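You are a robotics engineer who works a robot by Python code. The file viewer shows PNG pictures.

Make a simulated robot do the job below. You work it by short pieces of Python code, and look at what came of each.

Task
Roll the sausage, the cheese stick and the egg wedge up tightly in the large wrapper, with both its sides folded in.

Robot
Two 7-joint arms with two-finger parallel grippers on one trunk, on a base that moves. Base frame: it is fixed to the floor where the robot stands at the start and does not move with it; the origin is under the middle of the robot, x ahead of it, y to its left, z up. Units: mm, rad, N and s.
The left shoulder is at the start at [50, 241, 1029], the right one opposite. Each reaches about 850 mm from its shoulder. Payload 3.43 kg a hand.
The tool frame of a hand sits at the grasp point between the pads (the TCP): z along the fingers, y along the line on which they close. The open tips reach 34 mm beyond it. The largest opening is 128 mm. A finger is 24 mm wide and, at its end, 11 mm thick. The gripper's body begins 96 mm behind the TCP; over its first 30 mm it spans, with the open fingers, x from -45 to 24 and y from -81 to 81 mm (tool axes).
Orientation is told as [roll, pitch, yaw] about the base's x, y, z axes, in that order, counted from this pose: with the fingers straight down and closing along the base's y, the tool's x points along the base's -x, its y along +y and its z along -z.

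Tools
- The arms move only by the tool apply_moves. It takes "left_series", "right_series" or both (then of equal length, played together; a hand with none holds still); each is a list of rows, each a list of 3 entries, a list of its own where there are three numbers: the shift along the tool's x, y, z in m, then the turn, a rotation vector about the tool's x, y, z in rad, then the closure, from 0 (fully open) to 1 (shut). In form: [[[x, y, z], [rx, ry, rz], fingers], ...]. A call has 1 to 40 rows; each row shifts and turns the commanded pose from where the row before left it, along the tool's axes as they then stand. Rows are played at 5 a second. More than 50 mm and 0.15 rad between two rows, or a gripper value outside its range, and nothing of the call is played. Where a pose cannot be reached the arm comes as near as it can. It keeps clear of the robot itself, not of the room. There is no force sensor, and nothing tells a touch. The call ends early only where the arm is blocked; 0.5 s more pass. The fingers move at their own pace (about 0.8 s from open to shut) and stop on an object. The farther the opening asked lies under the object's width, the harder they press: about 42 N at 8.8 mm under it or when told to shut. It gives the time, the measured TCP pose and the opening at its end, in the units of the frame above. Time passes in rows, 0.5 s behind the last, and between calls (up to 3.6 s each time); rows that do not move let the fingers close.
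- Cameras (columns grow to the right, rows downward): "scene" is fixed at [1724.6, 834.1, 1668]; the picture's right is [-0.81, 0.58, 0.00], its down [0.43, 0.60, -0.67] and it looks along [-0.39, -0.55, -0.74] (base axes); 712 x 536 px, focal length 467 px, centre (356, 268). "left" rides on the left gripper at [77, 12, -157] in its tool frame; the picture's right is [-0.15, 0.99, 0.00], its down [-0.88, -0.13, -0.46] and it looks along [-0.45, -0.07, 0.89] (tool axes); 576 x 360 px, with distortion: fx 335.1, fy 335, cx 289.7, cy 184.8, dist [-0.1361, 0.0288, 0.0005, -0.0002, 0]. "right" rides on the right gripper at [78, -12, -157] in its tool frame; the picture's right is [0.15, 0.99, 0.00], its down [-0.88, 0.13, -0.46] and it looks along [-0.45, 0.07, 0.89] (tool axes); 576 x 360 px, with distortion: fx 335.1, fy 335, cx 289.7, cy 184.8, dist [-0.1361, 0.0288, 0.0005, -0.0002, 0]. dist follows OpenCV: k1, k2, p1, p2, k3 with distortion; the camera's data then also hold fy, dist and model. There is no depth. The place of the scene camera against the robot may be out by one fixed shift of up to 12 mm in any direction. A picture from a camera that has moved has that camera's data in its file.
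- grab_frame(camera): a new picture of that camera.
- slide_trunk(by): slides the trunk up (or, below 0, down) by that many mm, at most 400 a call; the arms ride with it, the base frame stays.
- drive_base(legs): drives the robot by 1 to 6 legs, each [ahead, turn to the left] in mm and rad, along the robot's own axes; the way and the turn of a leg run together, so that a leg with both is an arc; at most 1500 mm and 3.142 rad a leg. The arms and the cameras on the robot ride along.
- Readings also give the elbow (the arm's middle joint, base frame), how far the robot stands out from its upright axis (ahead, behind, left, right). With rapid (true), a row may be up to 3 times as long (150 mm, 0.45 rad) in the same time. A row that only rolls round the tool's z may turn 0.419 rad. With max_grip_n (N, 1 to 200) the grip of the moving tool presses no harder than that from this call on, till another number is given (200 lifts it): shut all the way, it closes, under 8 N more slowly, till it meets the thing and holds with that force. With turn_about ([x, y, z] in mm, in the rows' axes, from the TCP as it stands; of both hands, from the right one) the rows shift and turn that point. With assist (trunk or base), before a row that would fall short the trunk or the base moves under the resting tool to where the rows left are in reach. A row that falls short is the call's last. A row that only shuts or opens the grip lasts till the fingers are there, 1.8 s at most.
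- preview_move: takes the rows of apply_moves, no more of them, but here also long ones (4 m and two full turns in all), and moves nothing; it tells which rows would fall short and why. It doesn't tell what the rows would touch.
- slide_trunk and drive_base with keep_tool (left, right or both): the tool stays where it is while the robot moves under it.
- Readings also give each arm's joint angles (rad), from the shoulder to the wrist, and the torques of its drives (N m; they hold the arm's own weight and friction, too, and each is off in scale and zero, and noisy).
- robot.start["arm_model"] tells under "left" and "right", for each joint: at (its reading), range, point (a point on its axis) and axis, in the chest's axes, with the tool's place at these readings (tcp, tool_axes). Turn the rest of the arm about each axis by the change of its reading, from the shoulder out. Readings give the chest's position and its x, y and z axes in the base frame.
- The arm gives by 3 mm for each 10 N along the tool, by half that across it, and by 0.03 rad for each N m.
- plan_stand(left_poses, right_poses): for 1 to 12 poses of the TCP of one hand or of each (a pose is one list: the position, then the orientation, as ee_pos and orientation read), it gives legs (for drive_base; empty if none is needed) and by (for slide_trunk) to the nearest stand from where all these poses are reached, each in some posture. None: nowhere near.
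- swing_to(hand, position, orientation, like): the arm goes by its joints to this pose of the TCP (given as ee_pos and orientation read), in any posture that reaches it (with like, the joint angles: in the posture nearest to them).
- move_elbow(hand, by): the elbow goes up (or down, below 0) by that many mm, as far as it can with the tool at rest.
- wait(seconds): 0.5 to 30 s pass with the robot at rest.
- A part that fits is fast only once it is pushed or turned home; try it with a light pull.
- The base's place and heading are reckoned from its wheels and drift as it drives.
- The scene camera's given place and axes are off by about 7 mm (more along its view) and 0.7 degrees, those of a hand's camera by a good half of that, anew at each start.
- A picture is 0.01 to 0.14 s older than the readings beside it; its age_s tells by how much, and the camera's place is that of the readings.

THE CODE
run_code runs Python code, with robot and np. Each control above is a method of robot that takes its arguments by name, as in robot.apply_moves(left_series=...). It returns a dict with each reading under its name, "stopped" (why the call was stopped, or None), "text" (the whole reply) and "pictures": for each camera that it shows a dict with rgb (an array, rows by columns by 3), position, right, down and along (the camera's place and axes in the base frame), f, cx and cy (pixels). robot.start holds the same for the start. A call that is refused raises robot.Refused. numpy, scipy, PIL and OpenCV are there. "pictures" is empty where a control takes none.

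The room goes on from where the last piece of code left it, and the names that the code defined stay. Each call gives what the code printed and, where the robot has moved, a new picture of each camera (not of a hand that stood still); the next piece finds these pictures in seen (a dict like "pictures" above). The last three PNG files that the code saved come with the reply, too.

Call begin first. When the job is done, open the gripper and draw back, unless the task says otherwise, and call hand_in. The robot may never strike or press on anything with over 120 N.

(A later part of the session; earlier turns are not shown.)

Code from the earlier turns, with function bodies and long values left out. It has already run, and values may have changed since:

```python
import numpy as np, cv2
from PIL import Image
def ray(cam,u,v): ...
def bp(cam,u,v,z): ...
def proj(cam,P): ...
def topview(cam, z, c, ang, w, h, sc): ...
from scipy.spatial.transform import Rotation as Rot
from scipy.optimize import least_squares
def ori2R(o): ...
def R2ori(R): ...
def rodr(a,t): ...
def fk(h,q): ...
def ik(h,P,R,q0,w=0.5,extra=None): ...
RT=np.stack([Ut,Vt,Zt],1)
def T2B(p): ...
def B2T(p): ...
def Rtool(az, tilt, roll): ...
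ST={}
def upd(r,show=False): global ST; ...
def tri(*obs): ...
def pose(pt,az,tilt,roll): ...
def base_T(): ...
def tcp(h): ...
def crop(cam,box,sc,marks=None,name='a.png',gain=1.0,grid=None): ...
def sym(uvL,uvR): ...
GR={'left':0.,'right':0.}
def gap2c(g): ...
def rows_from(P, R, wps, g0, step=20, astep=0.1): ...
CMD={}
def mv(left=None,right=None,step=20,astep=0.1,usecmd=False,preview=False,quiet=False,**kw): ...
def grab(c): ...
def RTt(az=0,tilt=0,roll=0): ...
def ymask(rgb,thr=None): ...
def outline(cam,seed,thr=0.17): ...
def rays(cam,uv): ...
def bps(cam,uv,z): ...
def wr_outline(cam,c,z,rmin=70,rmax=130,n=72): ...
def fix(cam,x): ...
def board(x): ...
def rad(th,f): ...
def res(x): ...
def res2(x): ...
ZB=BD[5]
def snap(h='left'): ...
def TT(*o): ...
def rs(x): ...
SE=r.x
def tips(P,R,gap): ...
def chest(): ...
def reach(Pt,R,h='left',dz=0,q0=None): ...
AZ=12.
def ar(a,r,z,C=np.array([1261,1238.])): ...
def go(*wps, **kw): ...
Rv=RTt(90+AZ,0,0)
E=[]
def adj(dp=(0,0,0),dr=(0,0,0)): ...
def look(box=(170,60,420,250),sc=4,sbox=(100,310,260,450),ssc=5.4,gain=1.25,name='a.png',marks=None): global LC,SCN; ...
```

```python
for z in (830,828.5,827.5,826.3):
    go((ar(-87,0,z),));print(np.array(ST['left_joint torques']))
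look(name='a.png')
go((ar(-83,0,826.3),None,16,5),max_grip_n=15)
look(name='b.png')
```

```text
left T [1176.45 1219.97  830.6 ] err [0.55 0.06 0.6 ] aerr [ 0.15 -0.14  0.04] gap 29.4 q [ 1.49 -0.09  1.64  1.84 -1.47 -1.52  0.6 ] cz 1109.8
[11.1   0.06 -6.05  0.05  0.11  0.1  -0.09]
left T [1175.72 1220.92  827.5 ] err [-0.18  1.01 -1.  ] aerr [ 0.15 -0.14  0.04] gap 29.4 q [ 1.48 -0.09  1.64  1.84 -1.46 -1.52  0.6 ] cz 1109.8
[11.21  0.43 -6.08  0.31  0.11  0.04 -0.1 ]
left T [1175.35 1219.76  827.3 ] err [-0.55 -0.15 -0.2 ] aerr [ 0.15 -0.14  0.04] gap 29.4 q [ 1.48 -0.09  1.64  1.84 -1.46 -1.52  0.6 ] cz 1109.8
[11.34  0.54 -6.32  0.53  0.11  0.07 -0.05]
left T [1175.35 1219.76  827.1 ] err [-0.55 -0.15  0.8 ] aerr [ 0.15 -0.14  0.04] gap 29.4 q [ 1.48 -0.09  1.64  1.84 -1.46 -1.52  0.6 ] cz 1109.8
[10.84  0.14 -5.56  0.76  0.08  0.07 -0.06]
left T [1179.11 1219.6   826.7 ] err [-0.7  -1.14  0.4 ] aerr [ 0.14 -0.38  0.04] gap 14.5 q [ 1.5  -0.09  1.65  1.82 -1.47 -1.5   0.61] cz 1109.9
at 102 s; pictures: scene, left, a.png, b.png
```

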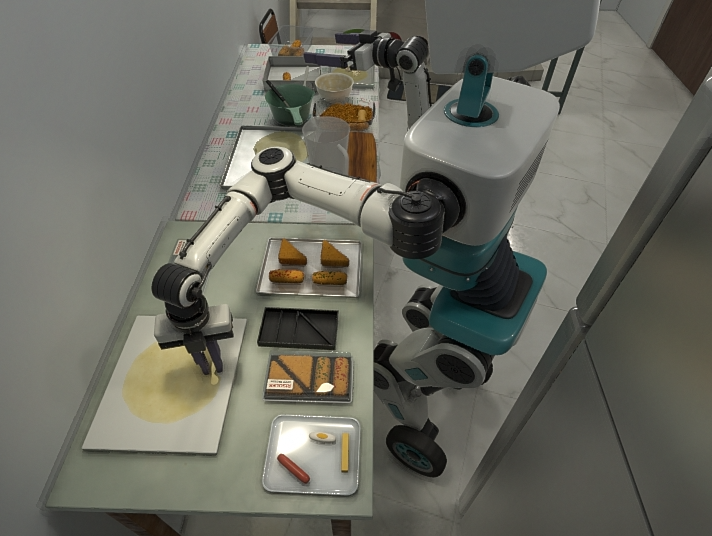

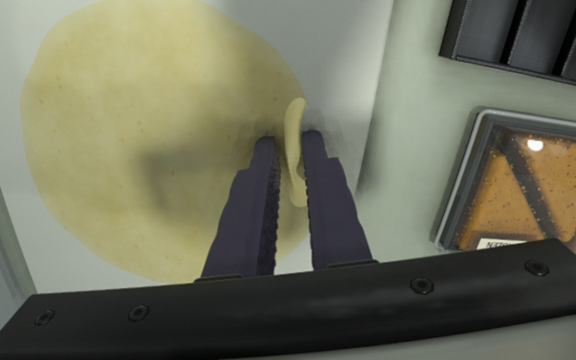

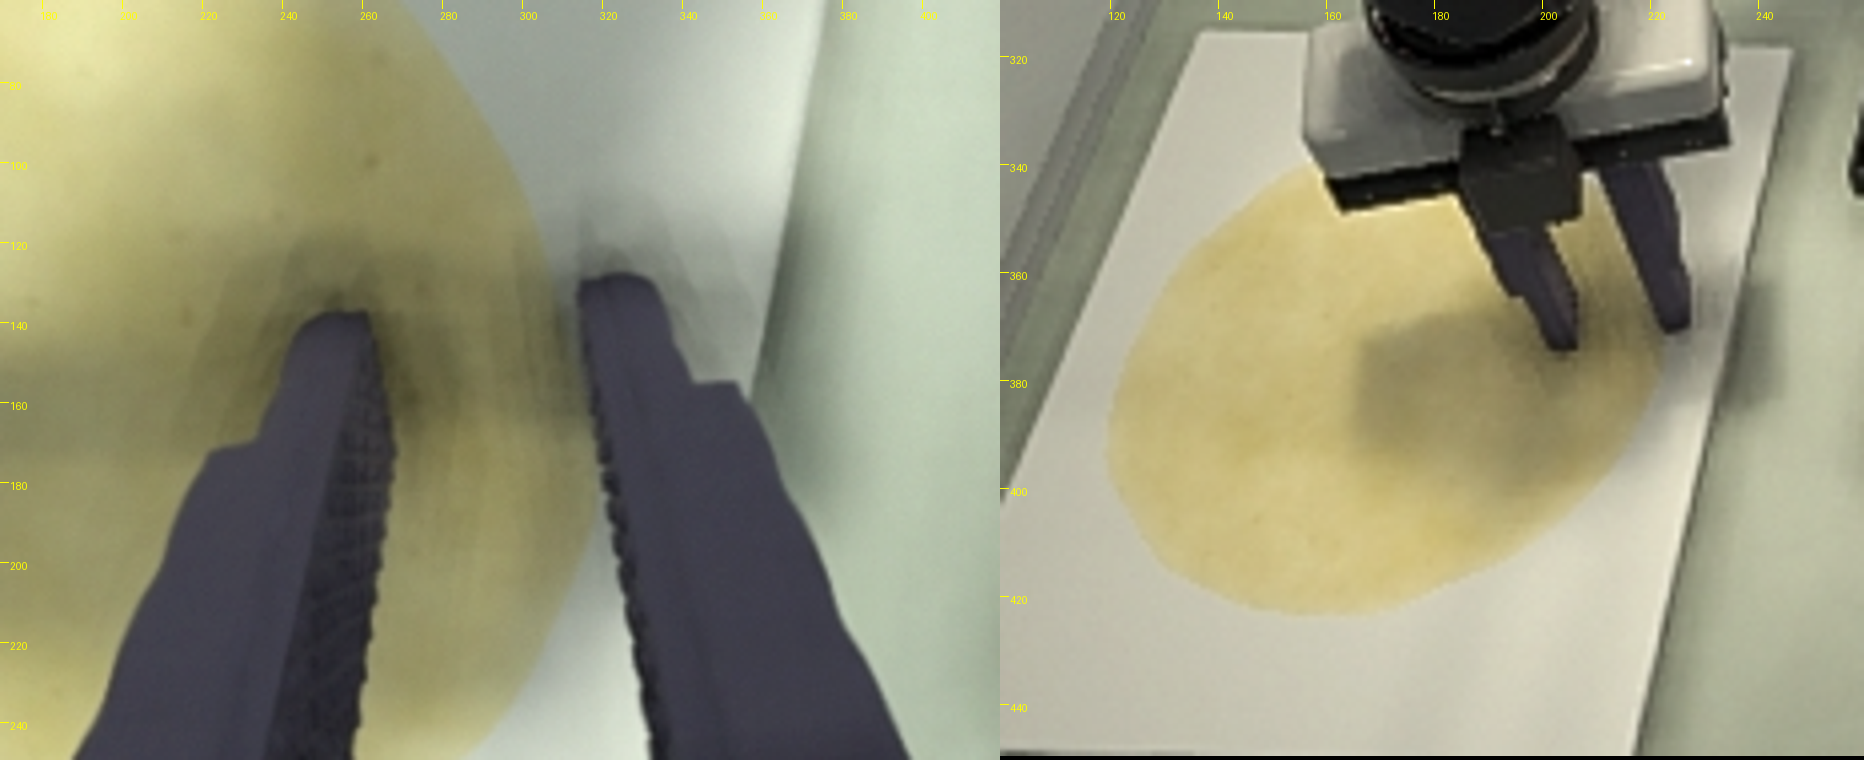

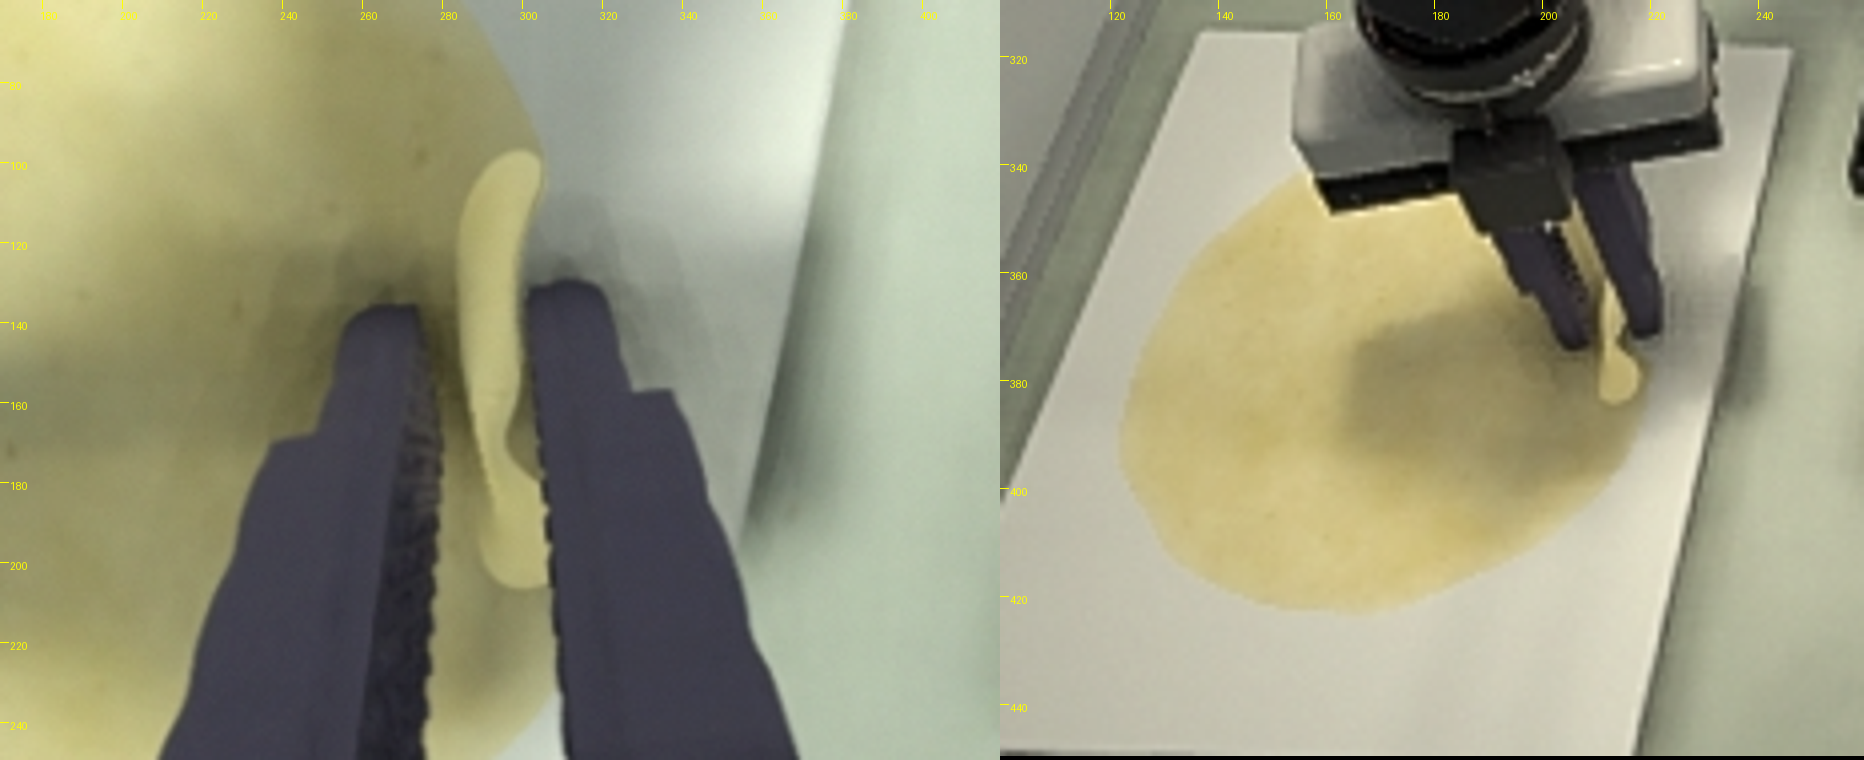

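```python
go((ar(-80,0,826.5),None,0,4),(None,None,0,3))
look(name='a.png')
go((ar(-78,0,847),None,0,4))
look(name='b.png')
```

```text
left T [1182.38 1221.58  828.6 ] err [-0.37  0.21  2.1 ] aerr [ 0.12 -0.27  0.04] gap 2.7 q [ 1.49 -0.08  1.65  1.81 -1.48 -1.5   0.62] cz 1110.0
left T [1184.94 1221.51  848.1 ] err [ 0.24 -0.27  1.1 ] aerr [ 0.12 -0.27  0.04] gap 2.7 q [ 1.52 -0.07  1.61  1.81 -1.51 -1.53  0.62] cz 1110.0
at 105 s; pictures: scene, left, a.png, b.png
```

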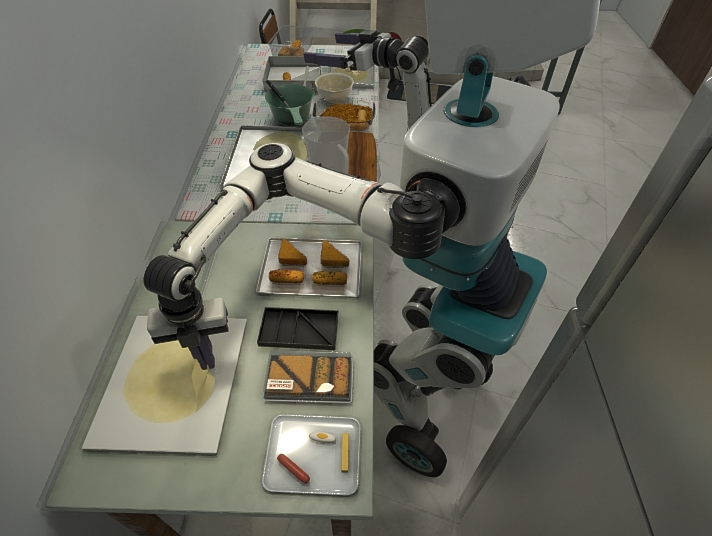

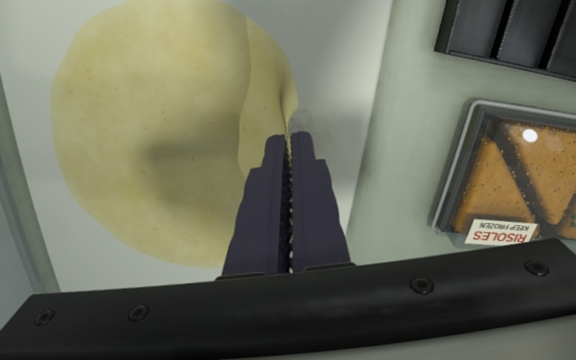

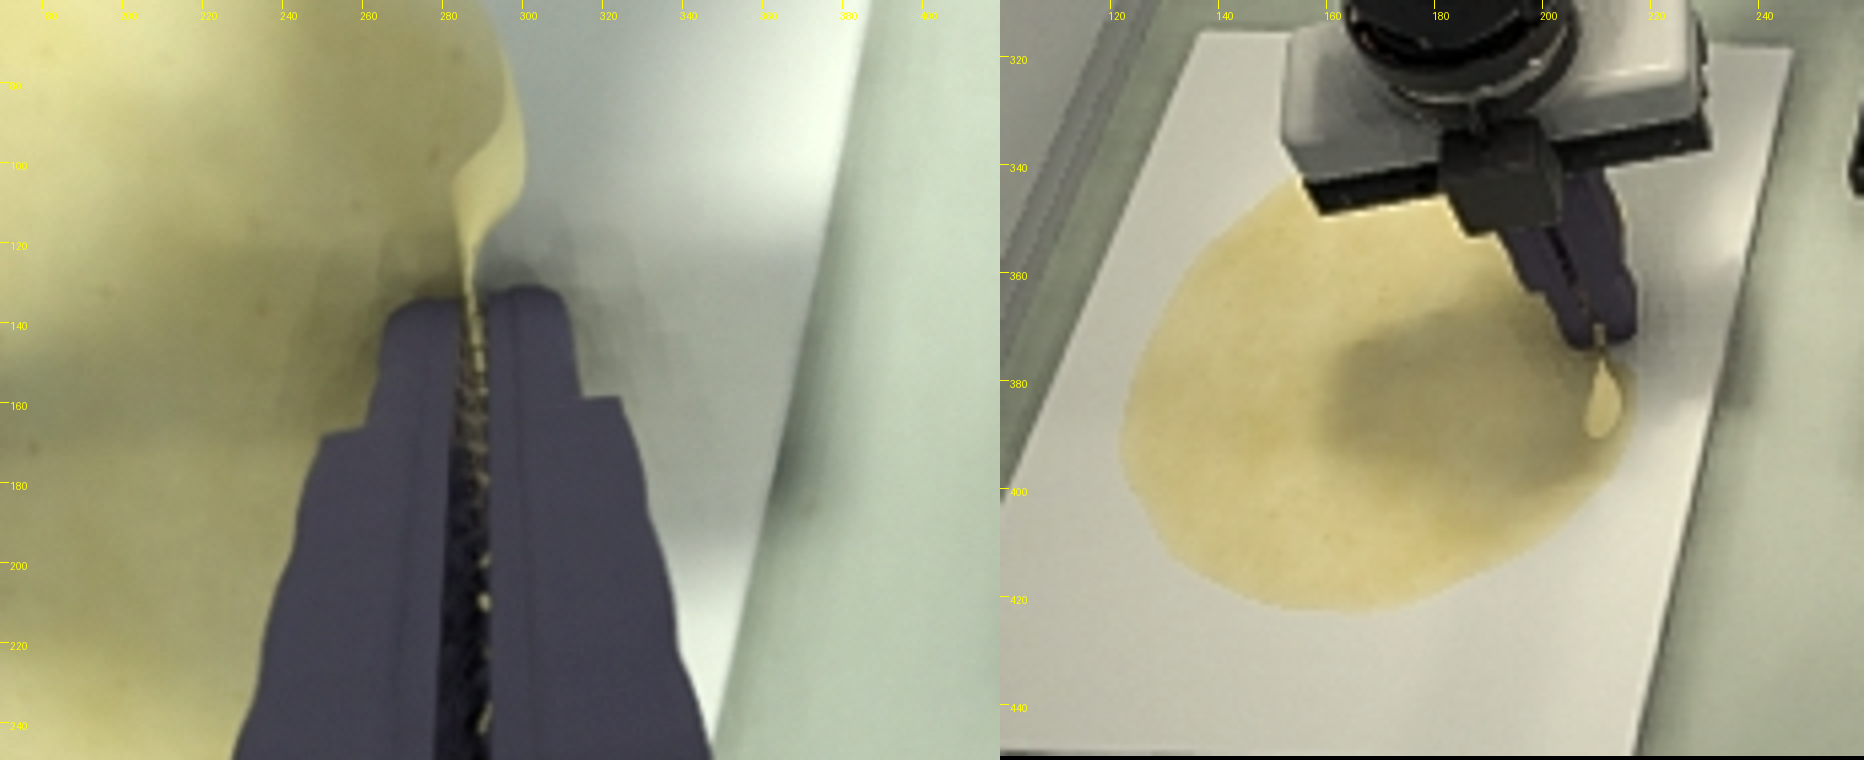

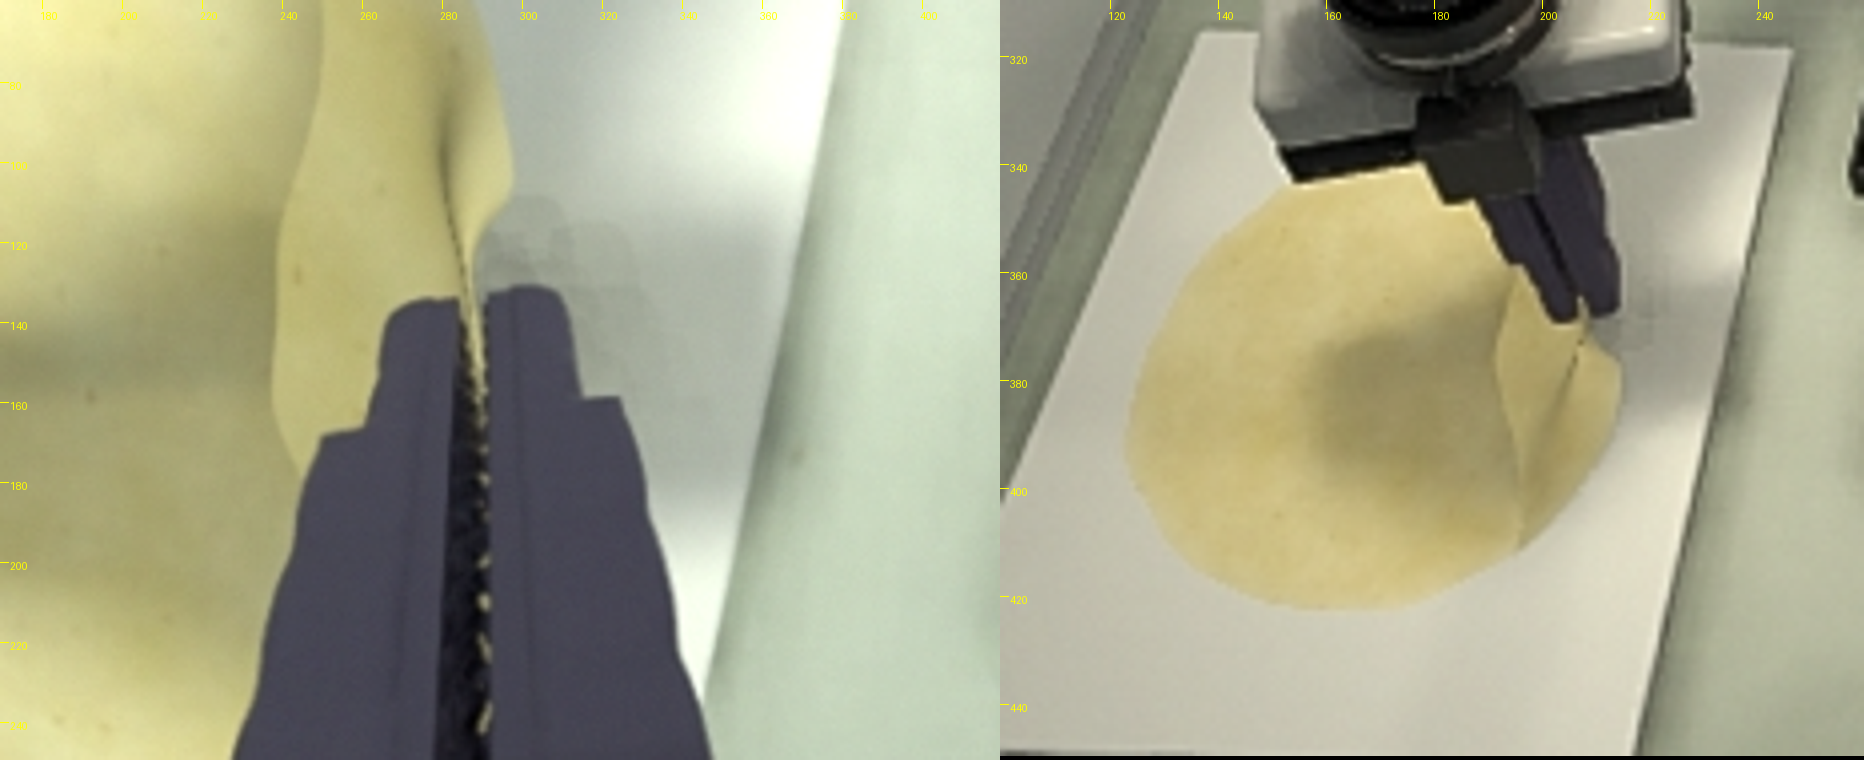

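```python
go((ar(-90,0,832),None,0,5),(None,None,30,4),(None,None,30,2),(ar(-90,0,870),None,30))
go((ar(-30,-10,900),None,128))
look(box=(100,0,480,280),sc=2.7)
o=wr_outline(LC,(1253,1238),ZB+1);q=bps(LC,o,ZB+1)@RT
def circ(q):
    r=least_squares(lambda x:np.hypot(q[:,0]-x[0],q[:,1]-x[1])-x[2],[1260,1238,99],loss='soft_l1');return r.x
print(circ(q),len(q))
```

```text
left T [1172.34 1218.1   871.  ] err [-0.63 -1.18  1.  ] aerr [ 0.03 -0.4   0.04] gap 30.4 q [ 1.55 -0.1   1.57  1.86 -1.55 -1.57  0.59] cz 1110.0
left T [1234.08 1221.76  900.6 ] err [ 0.35 -0.22  0.6 ] aerr [ 0.3  -0.05 -0.36] gap 128.2 q [ 1.6   0.01  1.51  1.58 -1.6  -1.62  0.76] cz 1110.0
[1246.84 1235.76   98.54] 57
at 110 s; pictures: scene, left, a.png
```

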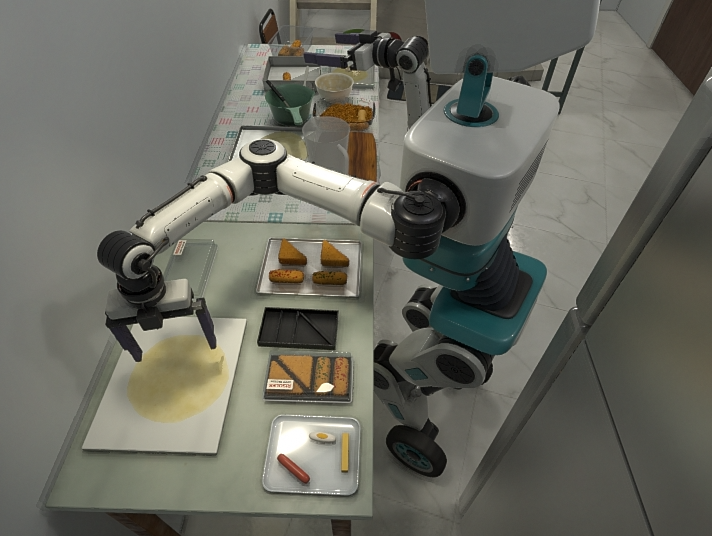

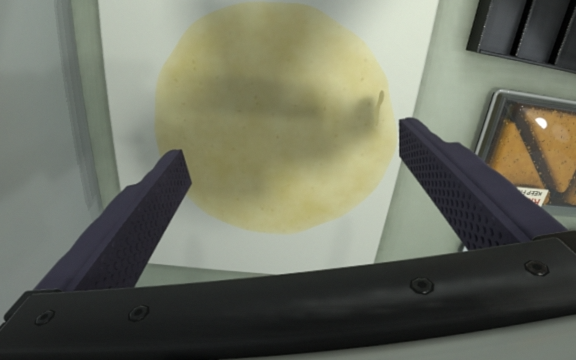

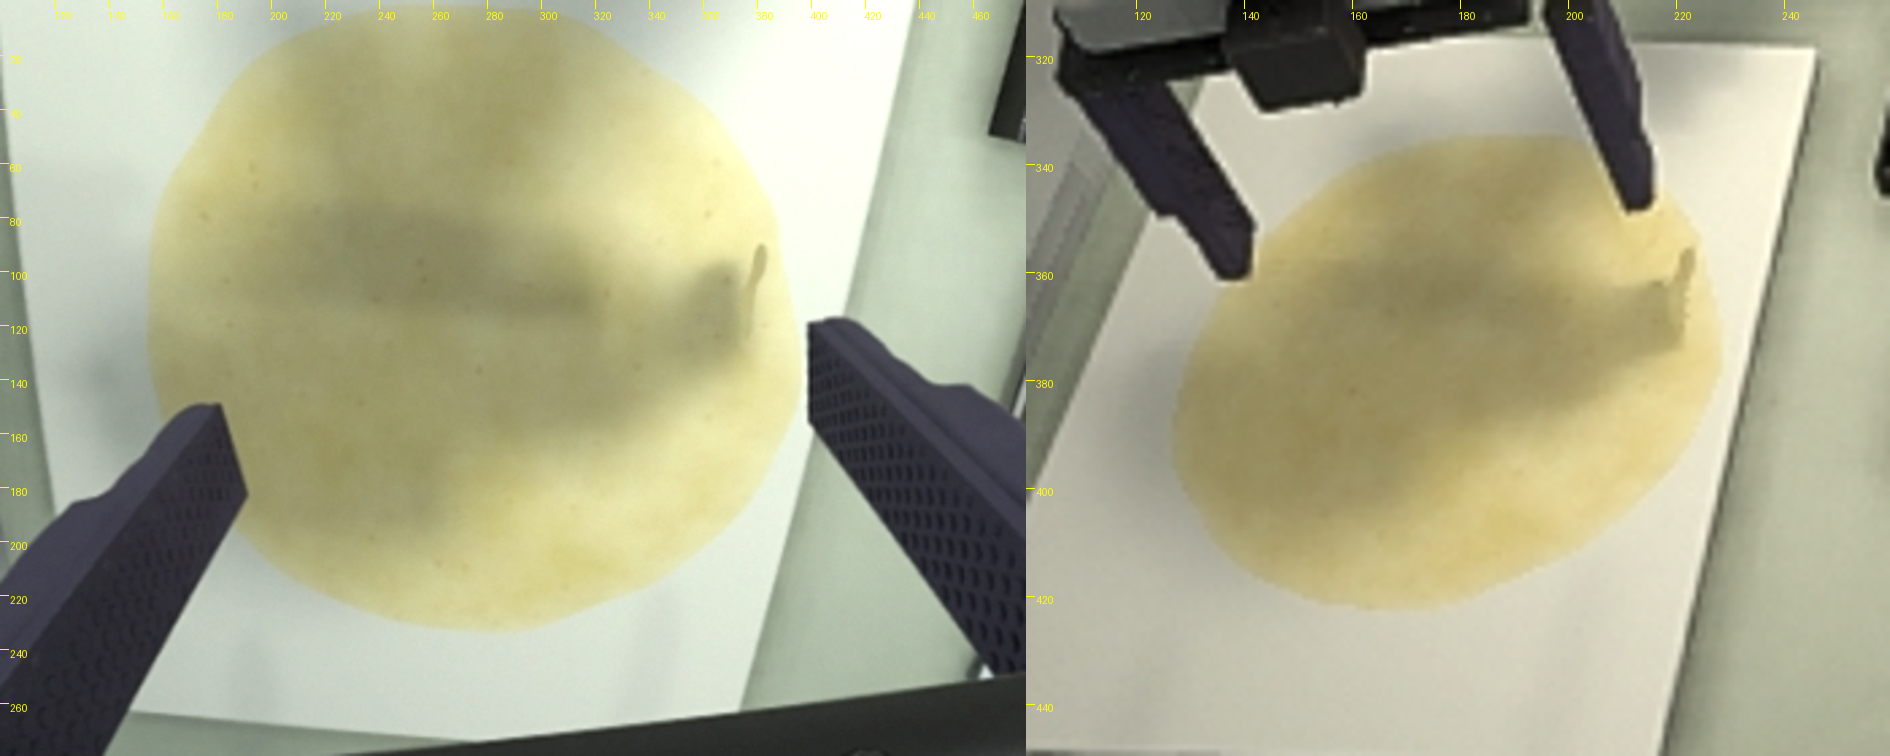

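```python
WC=np.array([1246.8,1235.8])
def ar(a,r,z):
    t=np.radians(AZ);return np.array([WC[0]+a*np.cos(t)-r*np.sin(t),WC[1]+a*np.sin(t)+r*np.cos(t),z])
def toar(p):
    t=np.radians(AZ);d=np.array(p)[...,:2]-WC;return np.stack([d[...,0]*np.cos(t)+d[...,1]*np.sin(t),-d[...,0]*np.sin(t)+d[...,1]*np.cos(t),np.array(p)[...,2]],-1)
Rs=RTt(142.8,0,0)
go(([998.8,1417.5,900],Rs,36),step=35);go(([998.8,1417.5,850],))
print(B2T(ST['left_elbow']))
look(box=(170,20,420,210),sbox=(230,390,390,530),marks=[T2B([1023.6,1398.6,793]),T2B([974,1436.3,793]),T2B([998.8,1417.5,793])])
```

```text
left T [ 998.96 1417.69  900.8 ] err [0.16 0.19 0.8 ] aerr [ 0.03 -0.24 -0.02] gap 95.1 q [ 1.63  0.54  1.48  2.   -1.64 -1.61  0.52] cz 1109.1
left T [ 998.44 1417.05  849.5 ] err [-0.36 -0.45 -0.5 ] aerr [ 0.11 -0.23  0.04] gap 76.9 q [ 1.57  0.54  1.65  2.01 -1.54 -1.49  0.52] cz 1109.1
[1098.15 1135.22 1107.2 ]
at 114 s; pictures: scene, left, a.png
```

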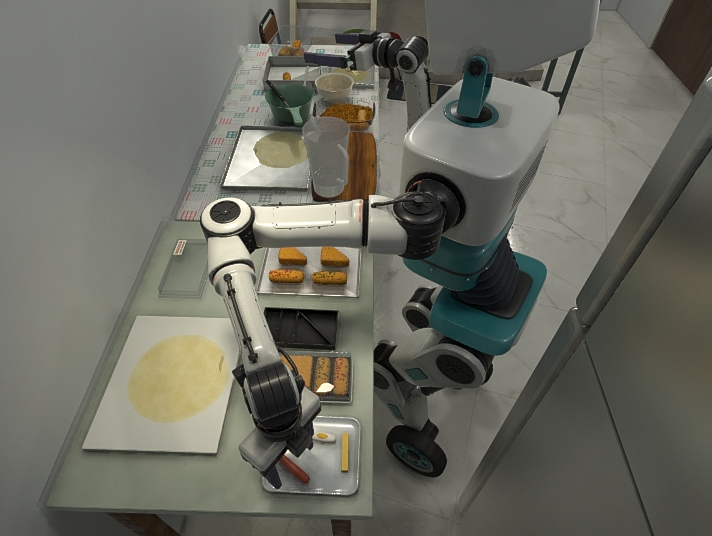

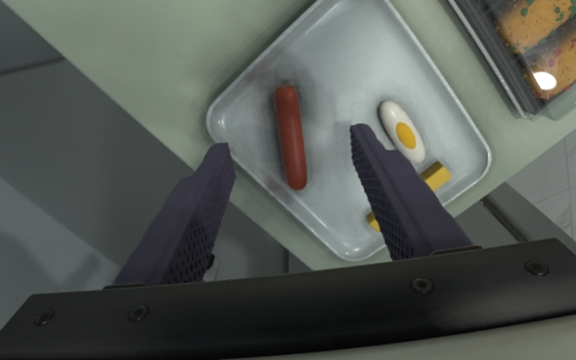

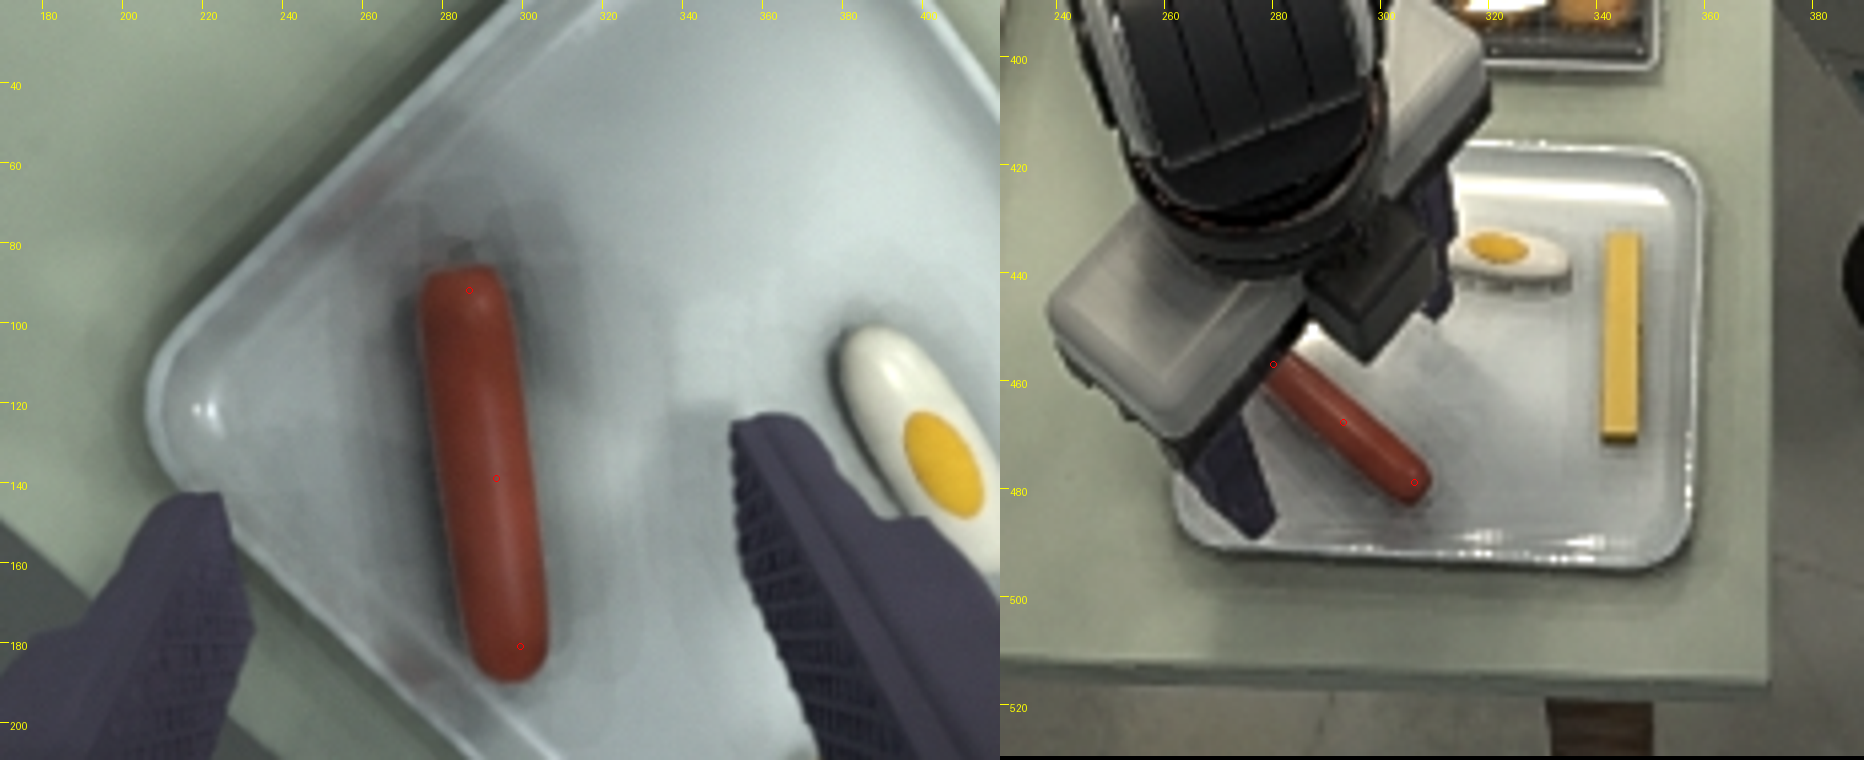

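```python
def grip(g,n=None,tries=6):
    kw={} if n is None else {'max_grip_n':n}
    last=None
    for i in range(tries):
        r=upd(robot.apply_moves(left_series=[[[0,0,0],[0,0,0],gap2c(g)]],**kw));GR['left']=gap2c(g)
        cur=ST['left_finger_gap']
        if abs(cur-g)<2.0 and g>0 or (last is not None and abs(cur-last)<0.5): break
        last=cur
    print('gap',cur)
grip(32,200)
c=(bp(LC,284.5,92,793)+bp(LC,297,180,793))/2;print(B2T(c))
cs=B2T(c)
go(([cs[0],cs[1],830],));go(([cs[0],cs[1],822],None,None,2))
grip(0,10)
look(box=(170,40,420,230),sbox=(230,390,390,530))
```

```text
gap 31.7
[1000.36 1418.33  793.  ]
left T [1001.17 1416.61  829.3 ] err [ 0.81 -1.72 -0.7 ] aerr [ 0.02 -0.16  0.15] gap 31.7 q [ 1.55  0.54  1.71  2.   -1.5  -1.45  0.53] cz 1109.1
left T [1001.4  1418.29  821.6 ] err [ 1.04 -0.04 -0.4 ] aerr [ 0.02 -0.16  0.04] gap 31.7 q [ 1.54  0.54  1.74  1.99 -1.48 -1.44  0.53] cz 1109.1
gap 15.1
at 120 s; pictures: scene, left, a.png
```

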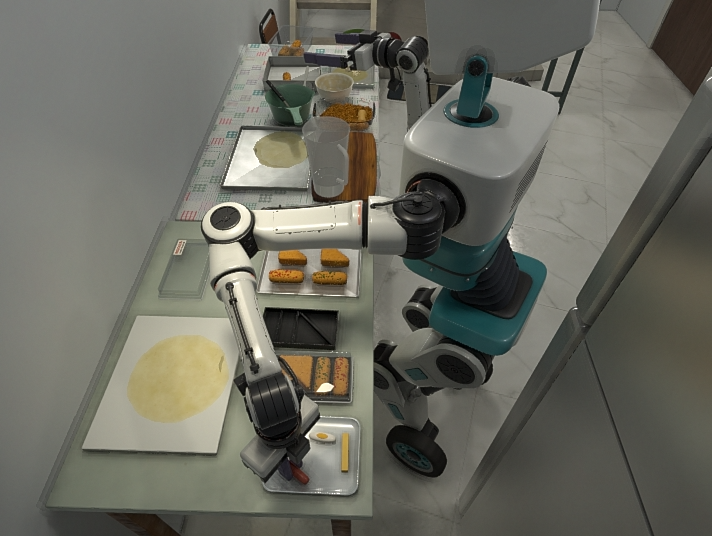

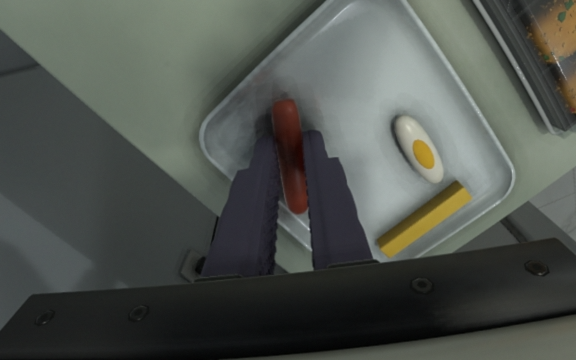

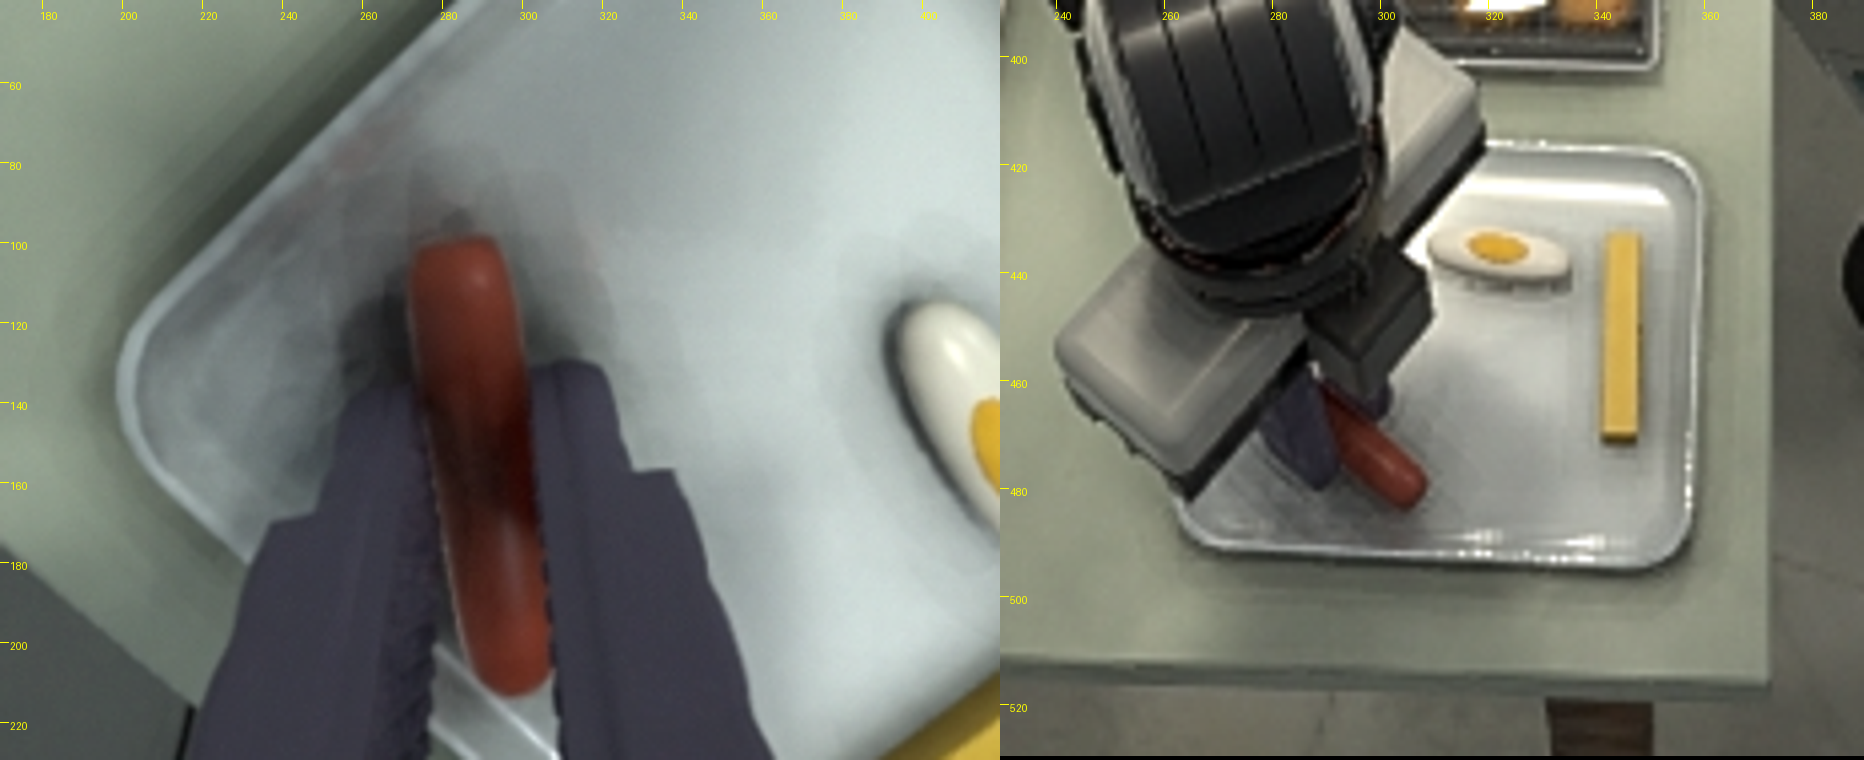

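```python
Rp=RTt(180+AZ,0,0)
go(([cs[0],cs[1],885],));go((ar(0,33,885),Rp),step=25);go((ar(0,33,840),))
for z in (833,831,830): go((ar(0,33,z),))
look(box=(170,40,420,230))
P,R=tcp('left')
for uv in ((283,101),(297,211)): print(toar(B2T(bp(LC,*uv,P[2]-28.5))))
```

```text
left T [1001.1  1417.19  886.1 ] err [ 0.74 -1.14  1.1 ] aerr [ 0.11 -0.23  0.04] gap 15.1 q [ 1.61  0.53  1.53  2.01 -1.61 -1.57  0.53] cz 1109.1
left T [1240.07 1266.48  885.9 ] err [ 0.14 -1.6   0.9 ] aerr [-0.11 -0.32 -0.4 ] gap 15.1 q [ 1.59  0.14  1.55  1.5  -1.58 -1.59  2.28] cz 1109.4
left T [1238.64 1268.53  841.1 ] err [-1.3   0.45  1.1 ] aerr [-0.22 -0.34 -0.4 ] gap 15.1 q [ 1.51  0.14  1.62  1.5  -1.51 -1.52  2.27] cz 1109.4
left T [1240.23 1267.6   833.9 ] err [ 0.29 -0.48  0.9 ] aerr [-0.22 -0.34 -0.46] gap 15.1 q [ 1.5   0.15  1.63  1.49 -1.5  -1.52  2.28] cz 1109.4
left T [1239.71 1266.46  831.8 ] err [-0.22 -1.62  0.8 ] aerr [-0.22 -0.34 -0.4 ] gap 15.1 q [ 1.5   0.14  1.63  1.49 -1.5  -1.51  2.27] cz 1109.4
left T [1239.72 1268.6   831.1 ] err [-0.22  0.52  1.1 ] aerr [-0.22 -0.34 -0.4 ] gap 15.1 q [ 1.5   0.15  1.64  1.49 -1.5  -1.51  2.28] cz 1109.4
[ 32.46  31.87 802.6 ]
[-37.47  33.97 802.6 ]
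at 126 s; pictures: scene, left, a.png
```

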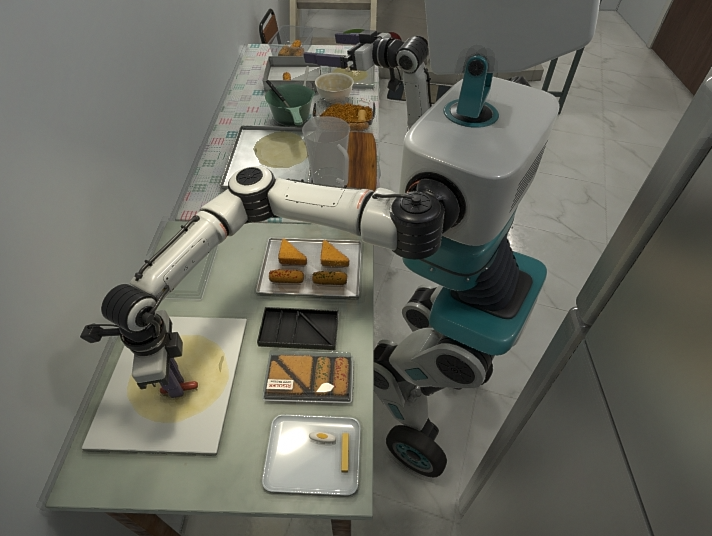

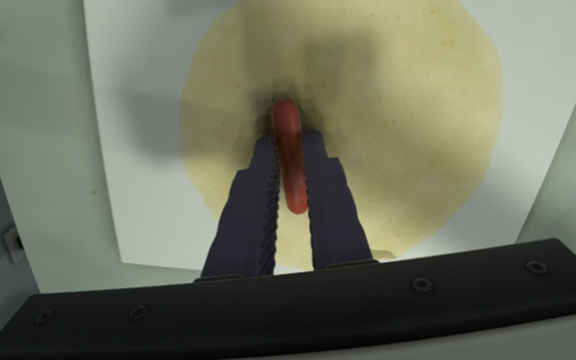

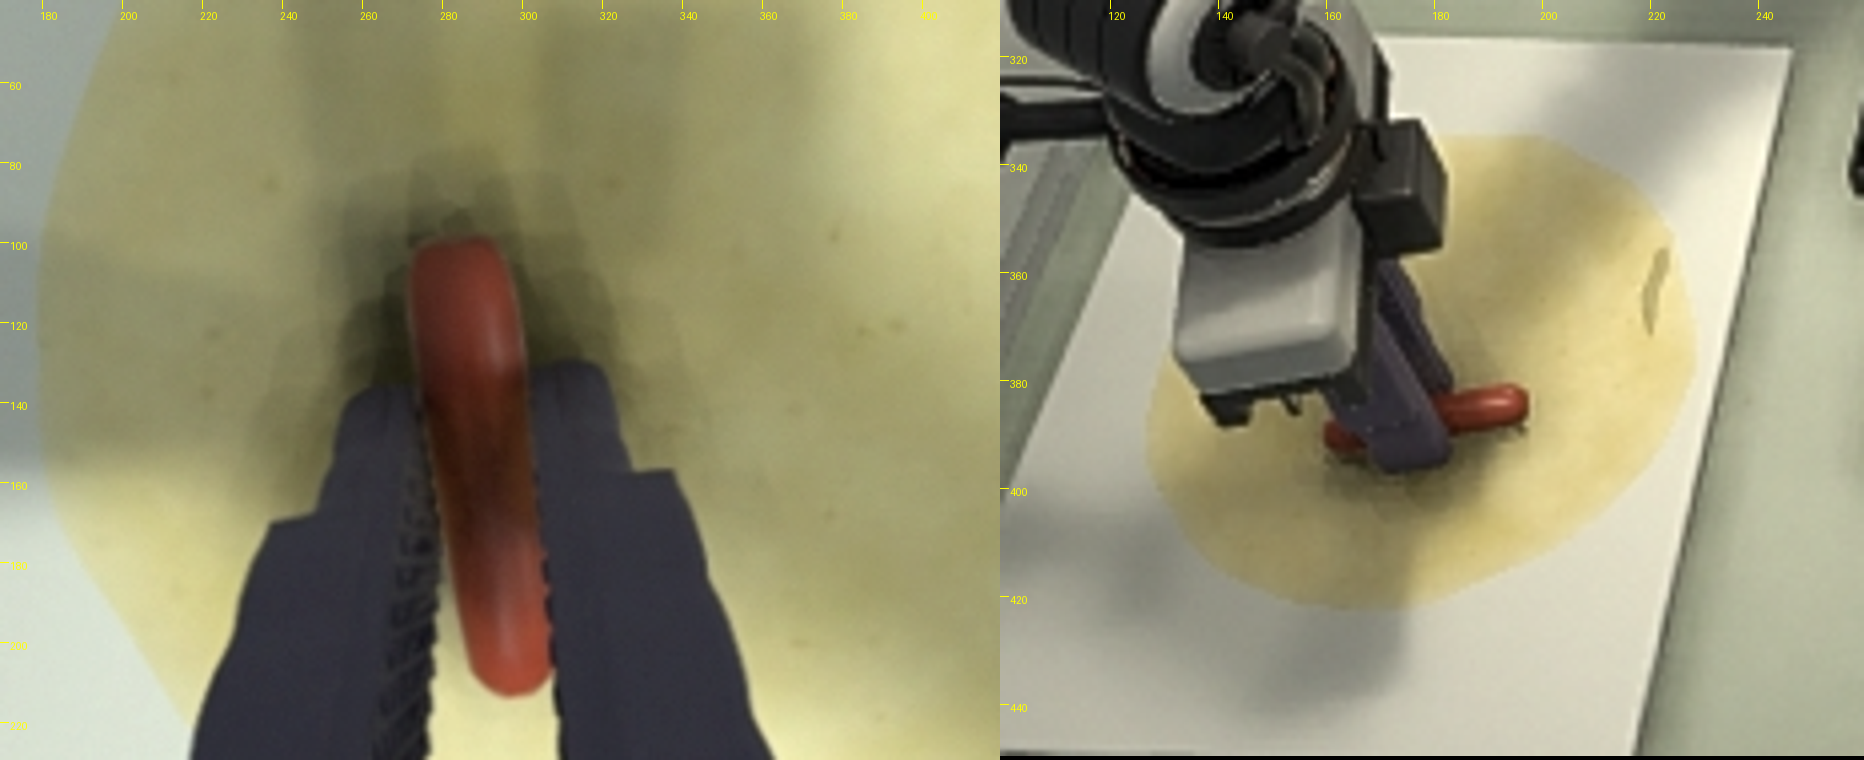

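```python
go((ar(1,33,832),),(ar(2.5,33,831),),(ar(2.5,33,829.3),None,None,2))
go((None,None,18,1),(None,None,28,5));grip(30)
go((ar(2.5,33,885),))
look(box=(170,20,420,210),name='b.png')
Rc=RTt(180-0.9,0,0)
go(([907.8,1389,885],Rc,84),step=30,max_grip_n=200);go(([907.8,1389,850],))
print(B2T(ST['left_elbow']))
look(box=(170,40,420,230),sbox=(230,390,390,530),marks=[T2B([907,1356.3,797]),T2B([908.2,1421.7,797])])
```

```text
left T [1242.1  1269.27  830.8 ] err [-0.29  0.67  1.5 ] aerr [-0.22 -0.34 -0.4 ] gap 15.1 q [ 1.5   0.15  1.64  1.48 -1.5  -1.51  2.28] cz 1109.4
left T [1242.1  1269.27  830.7 ] err [-0.29  0.67  1.4 ] aerr [-0.22 -0.34 -0.4 ] gap 28.2 q [ 1.5   0.15  1.64  1.48 -1.5  -1.51  2.28] cz 1109.4
gap 29.7
left T [1241.54 1268.35  884.5 ] err [-0.84 -0.25 -0.5 ] aerr [-0.22 -0.34 -0.4 ] gap 29.7 q [ 1.58  0.15  1.54  1.49 -1.57 -1.6   2.28] cz 1108.9
left T [ 907.91 1389.79  884.8 ] err [ 0.11  0.79 -0.2 ] aerr [-0.06 -0.4   0.01] gap 83.9 q [ 1.6   0.61  1.53  2.28 -1.6  -1.58  0.81] cz 1112.4
left T [ 909.41 1390.3   848.9 ] err [ 1.61  1.3  -1.1 ] aerr [-0.23 -0.11 -0.05] gap 83.9 q [ 1.58  0.61  1.67  2.27 -1.51 -1.48  0.81] cz 1112.4
[1097.2  1158.97 1111.3 ]
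at 134 s; pictures: scene, left, b.png, a.png
```

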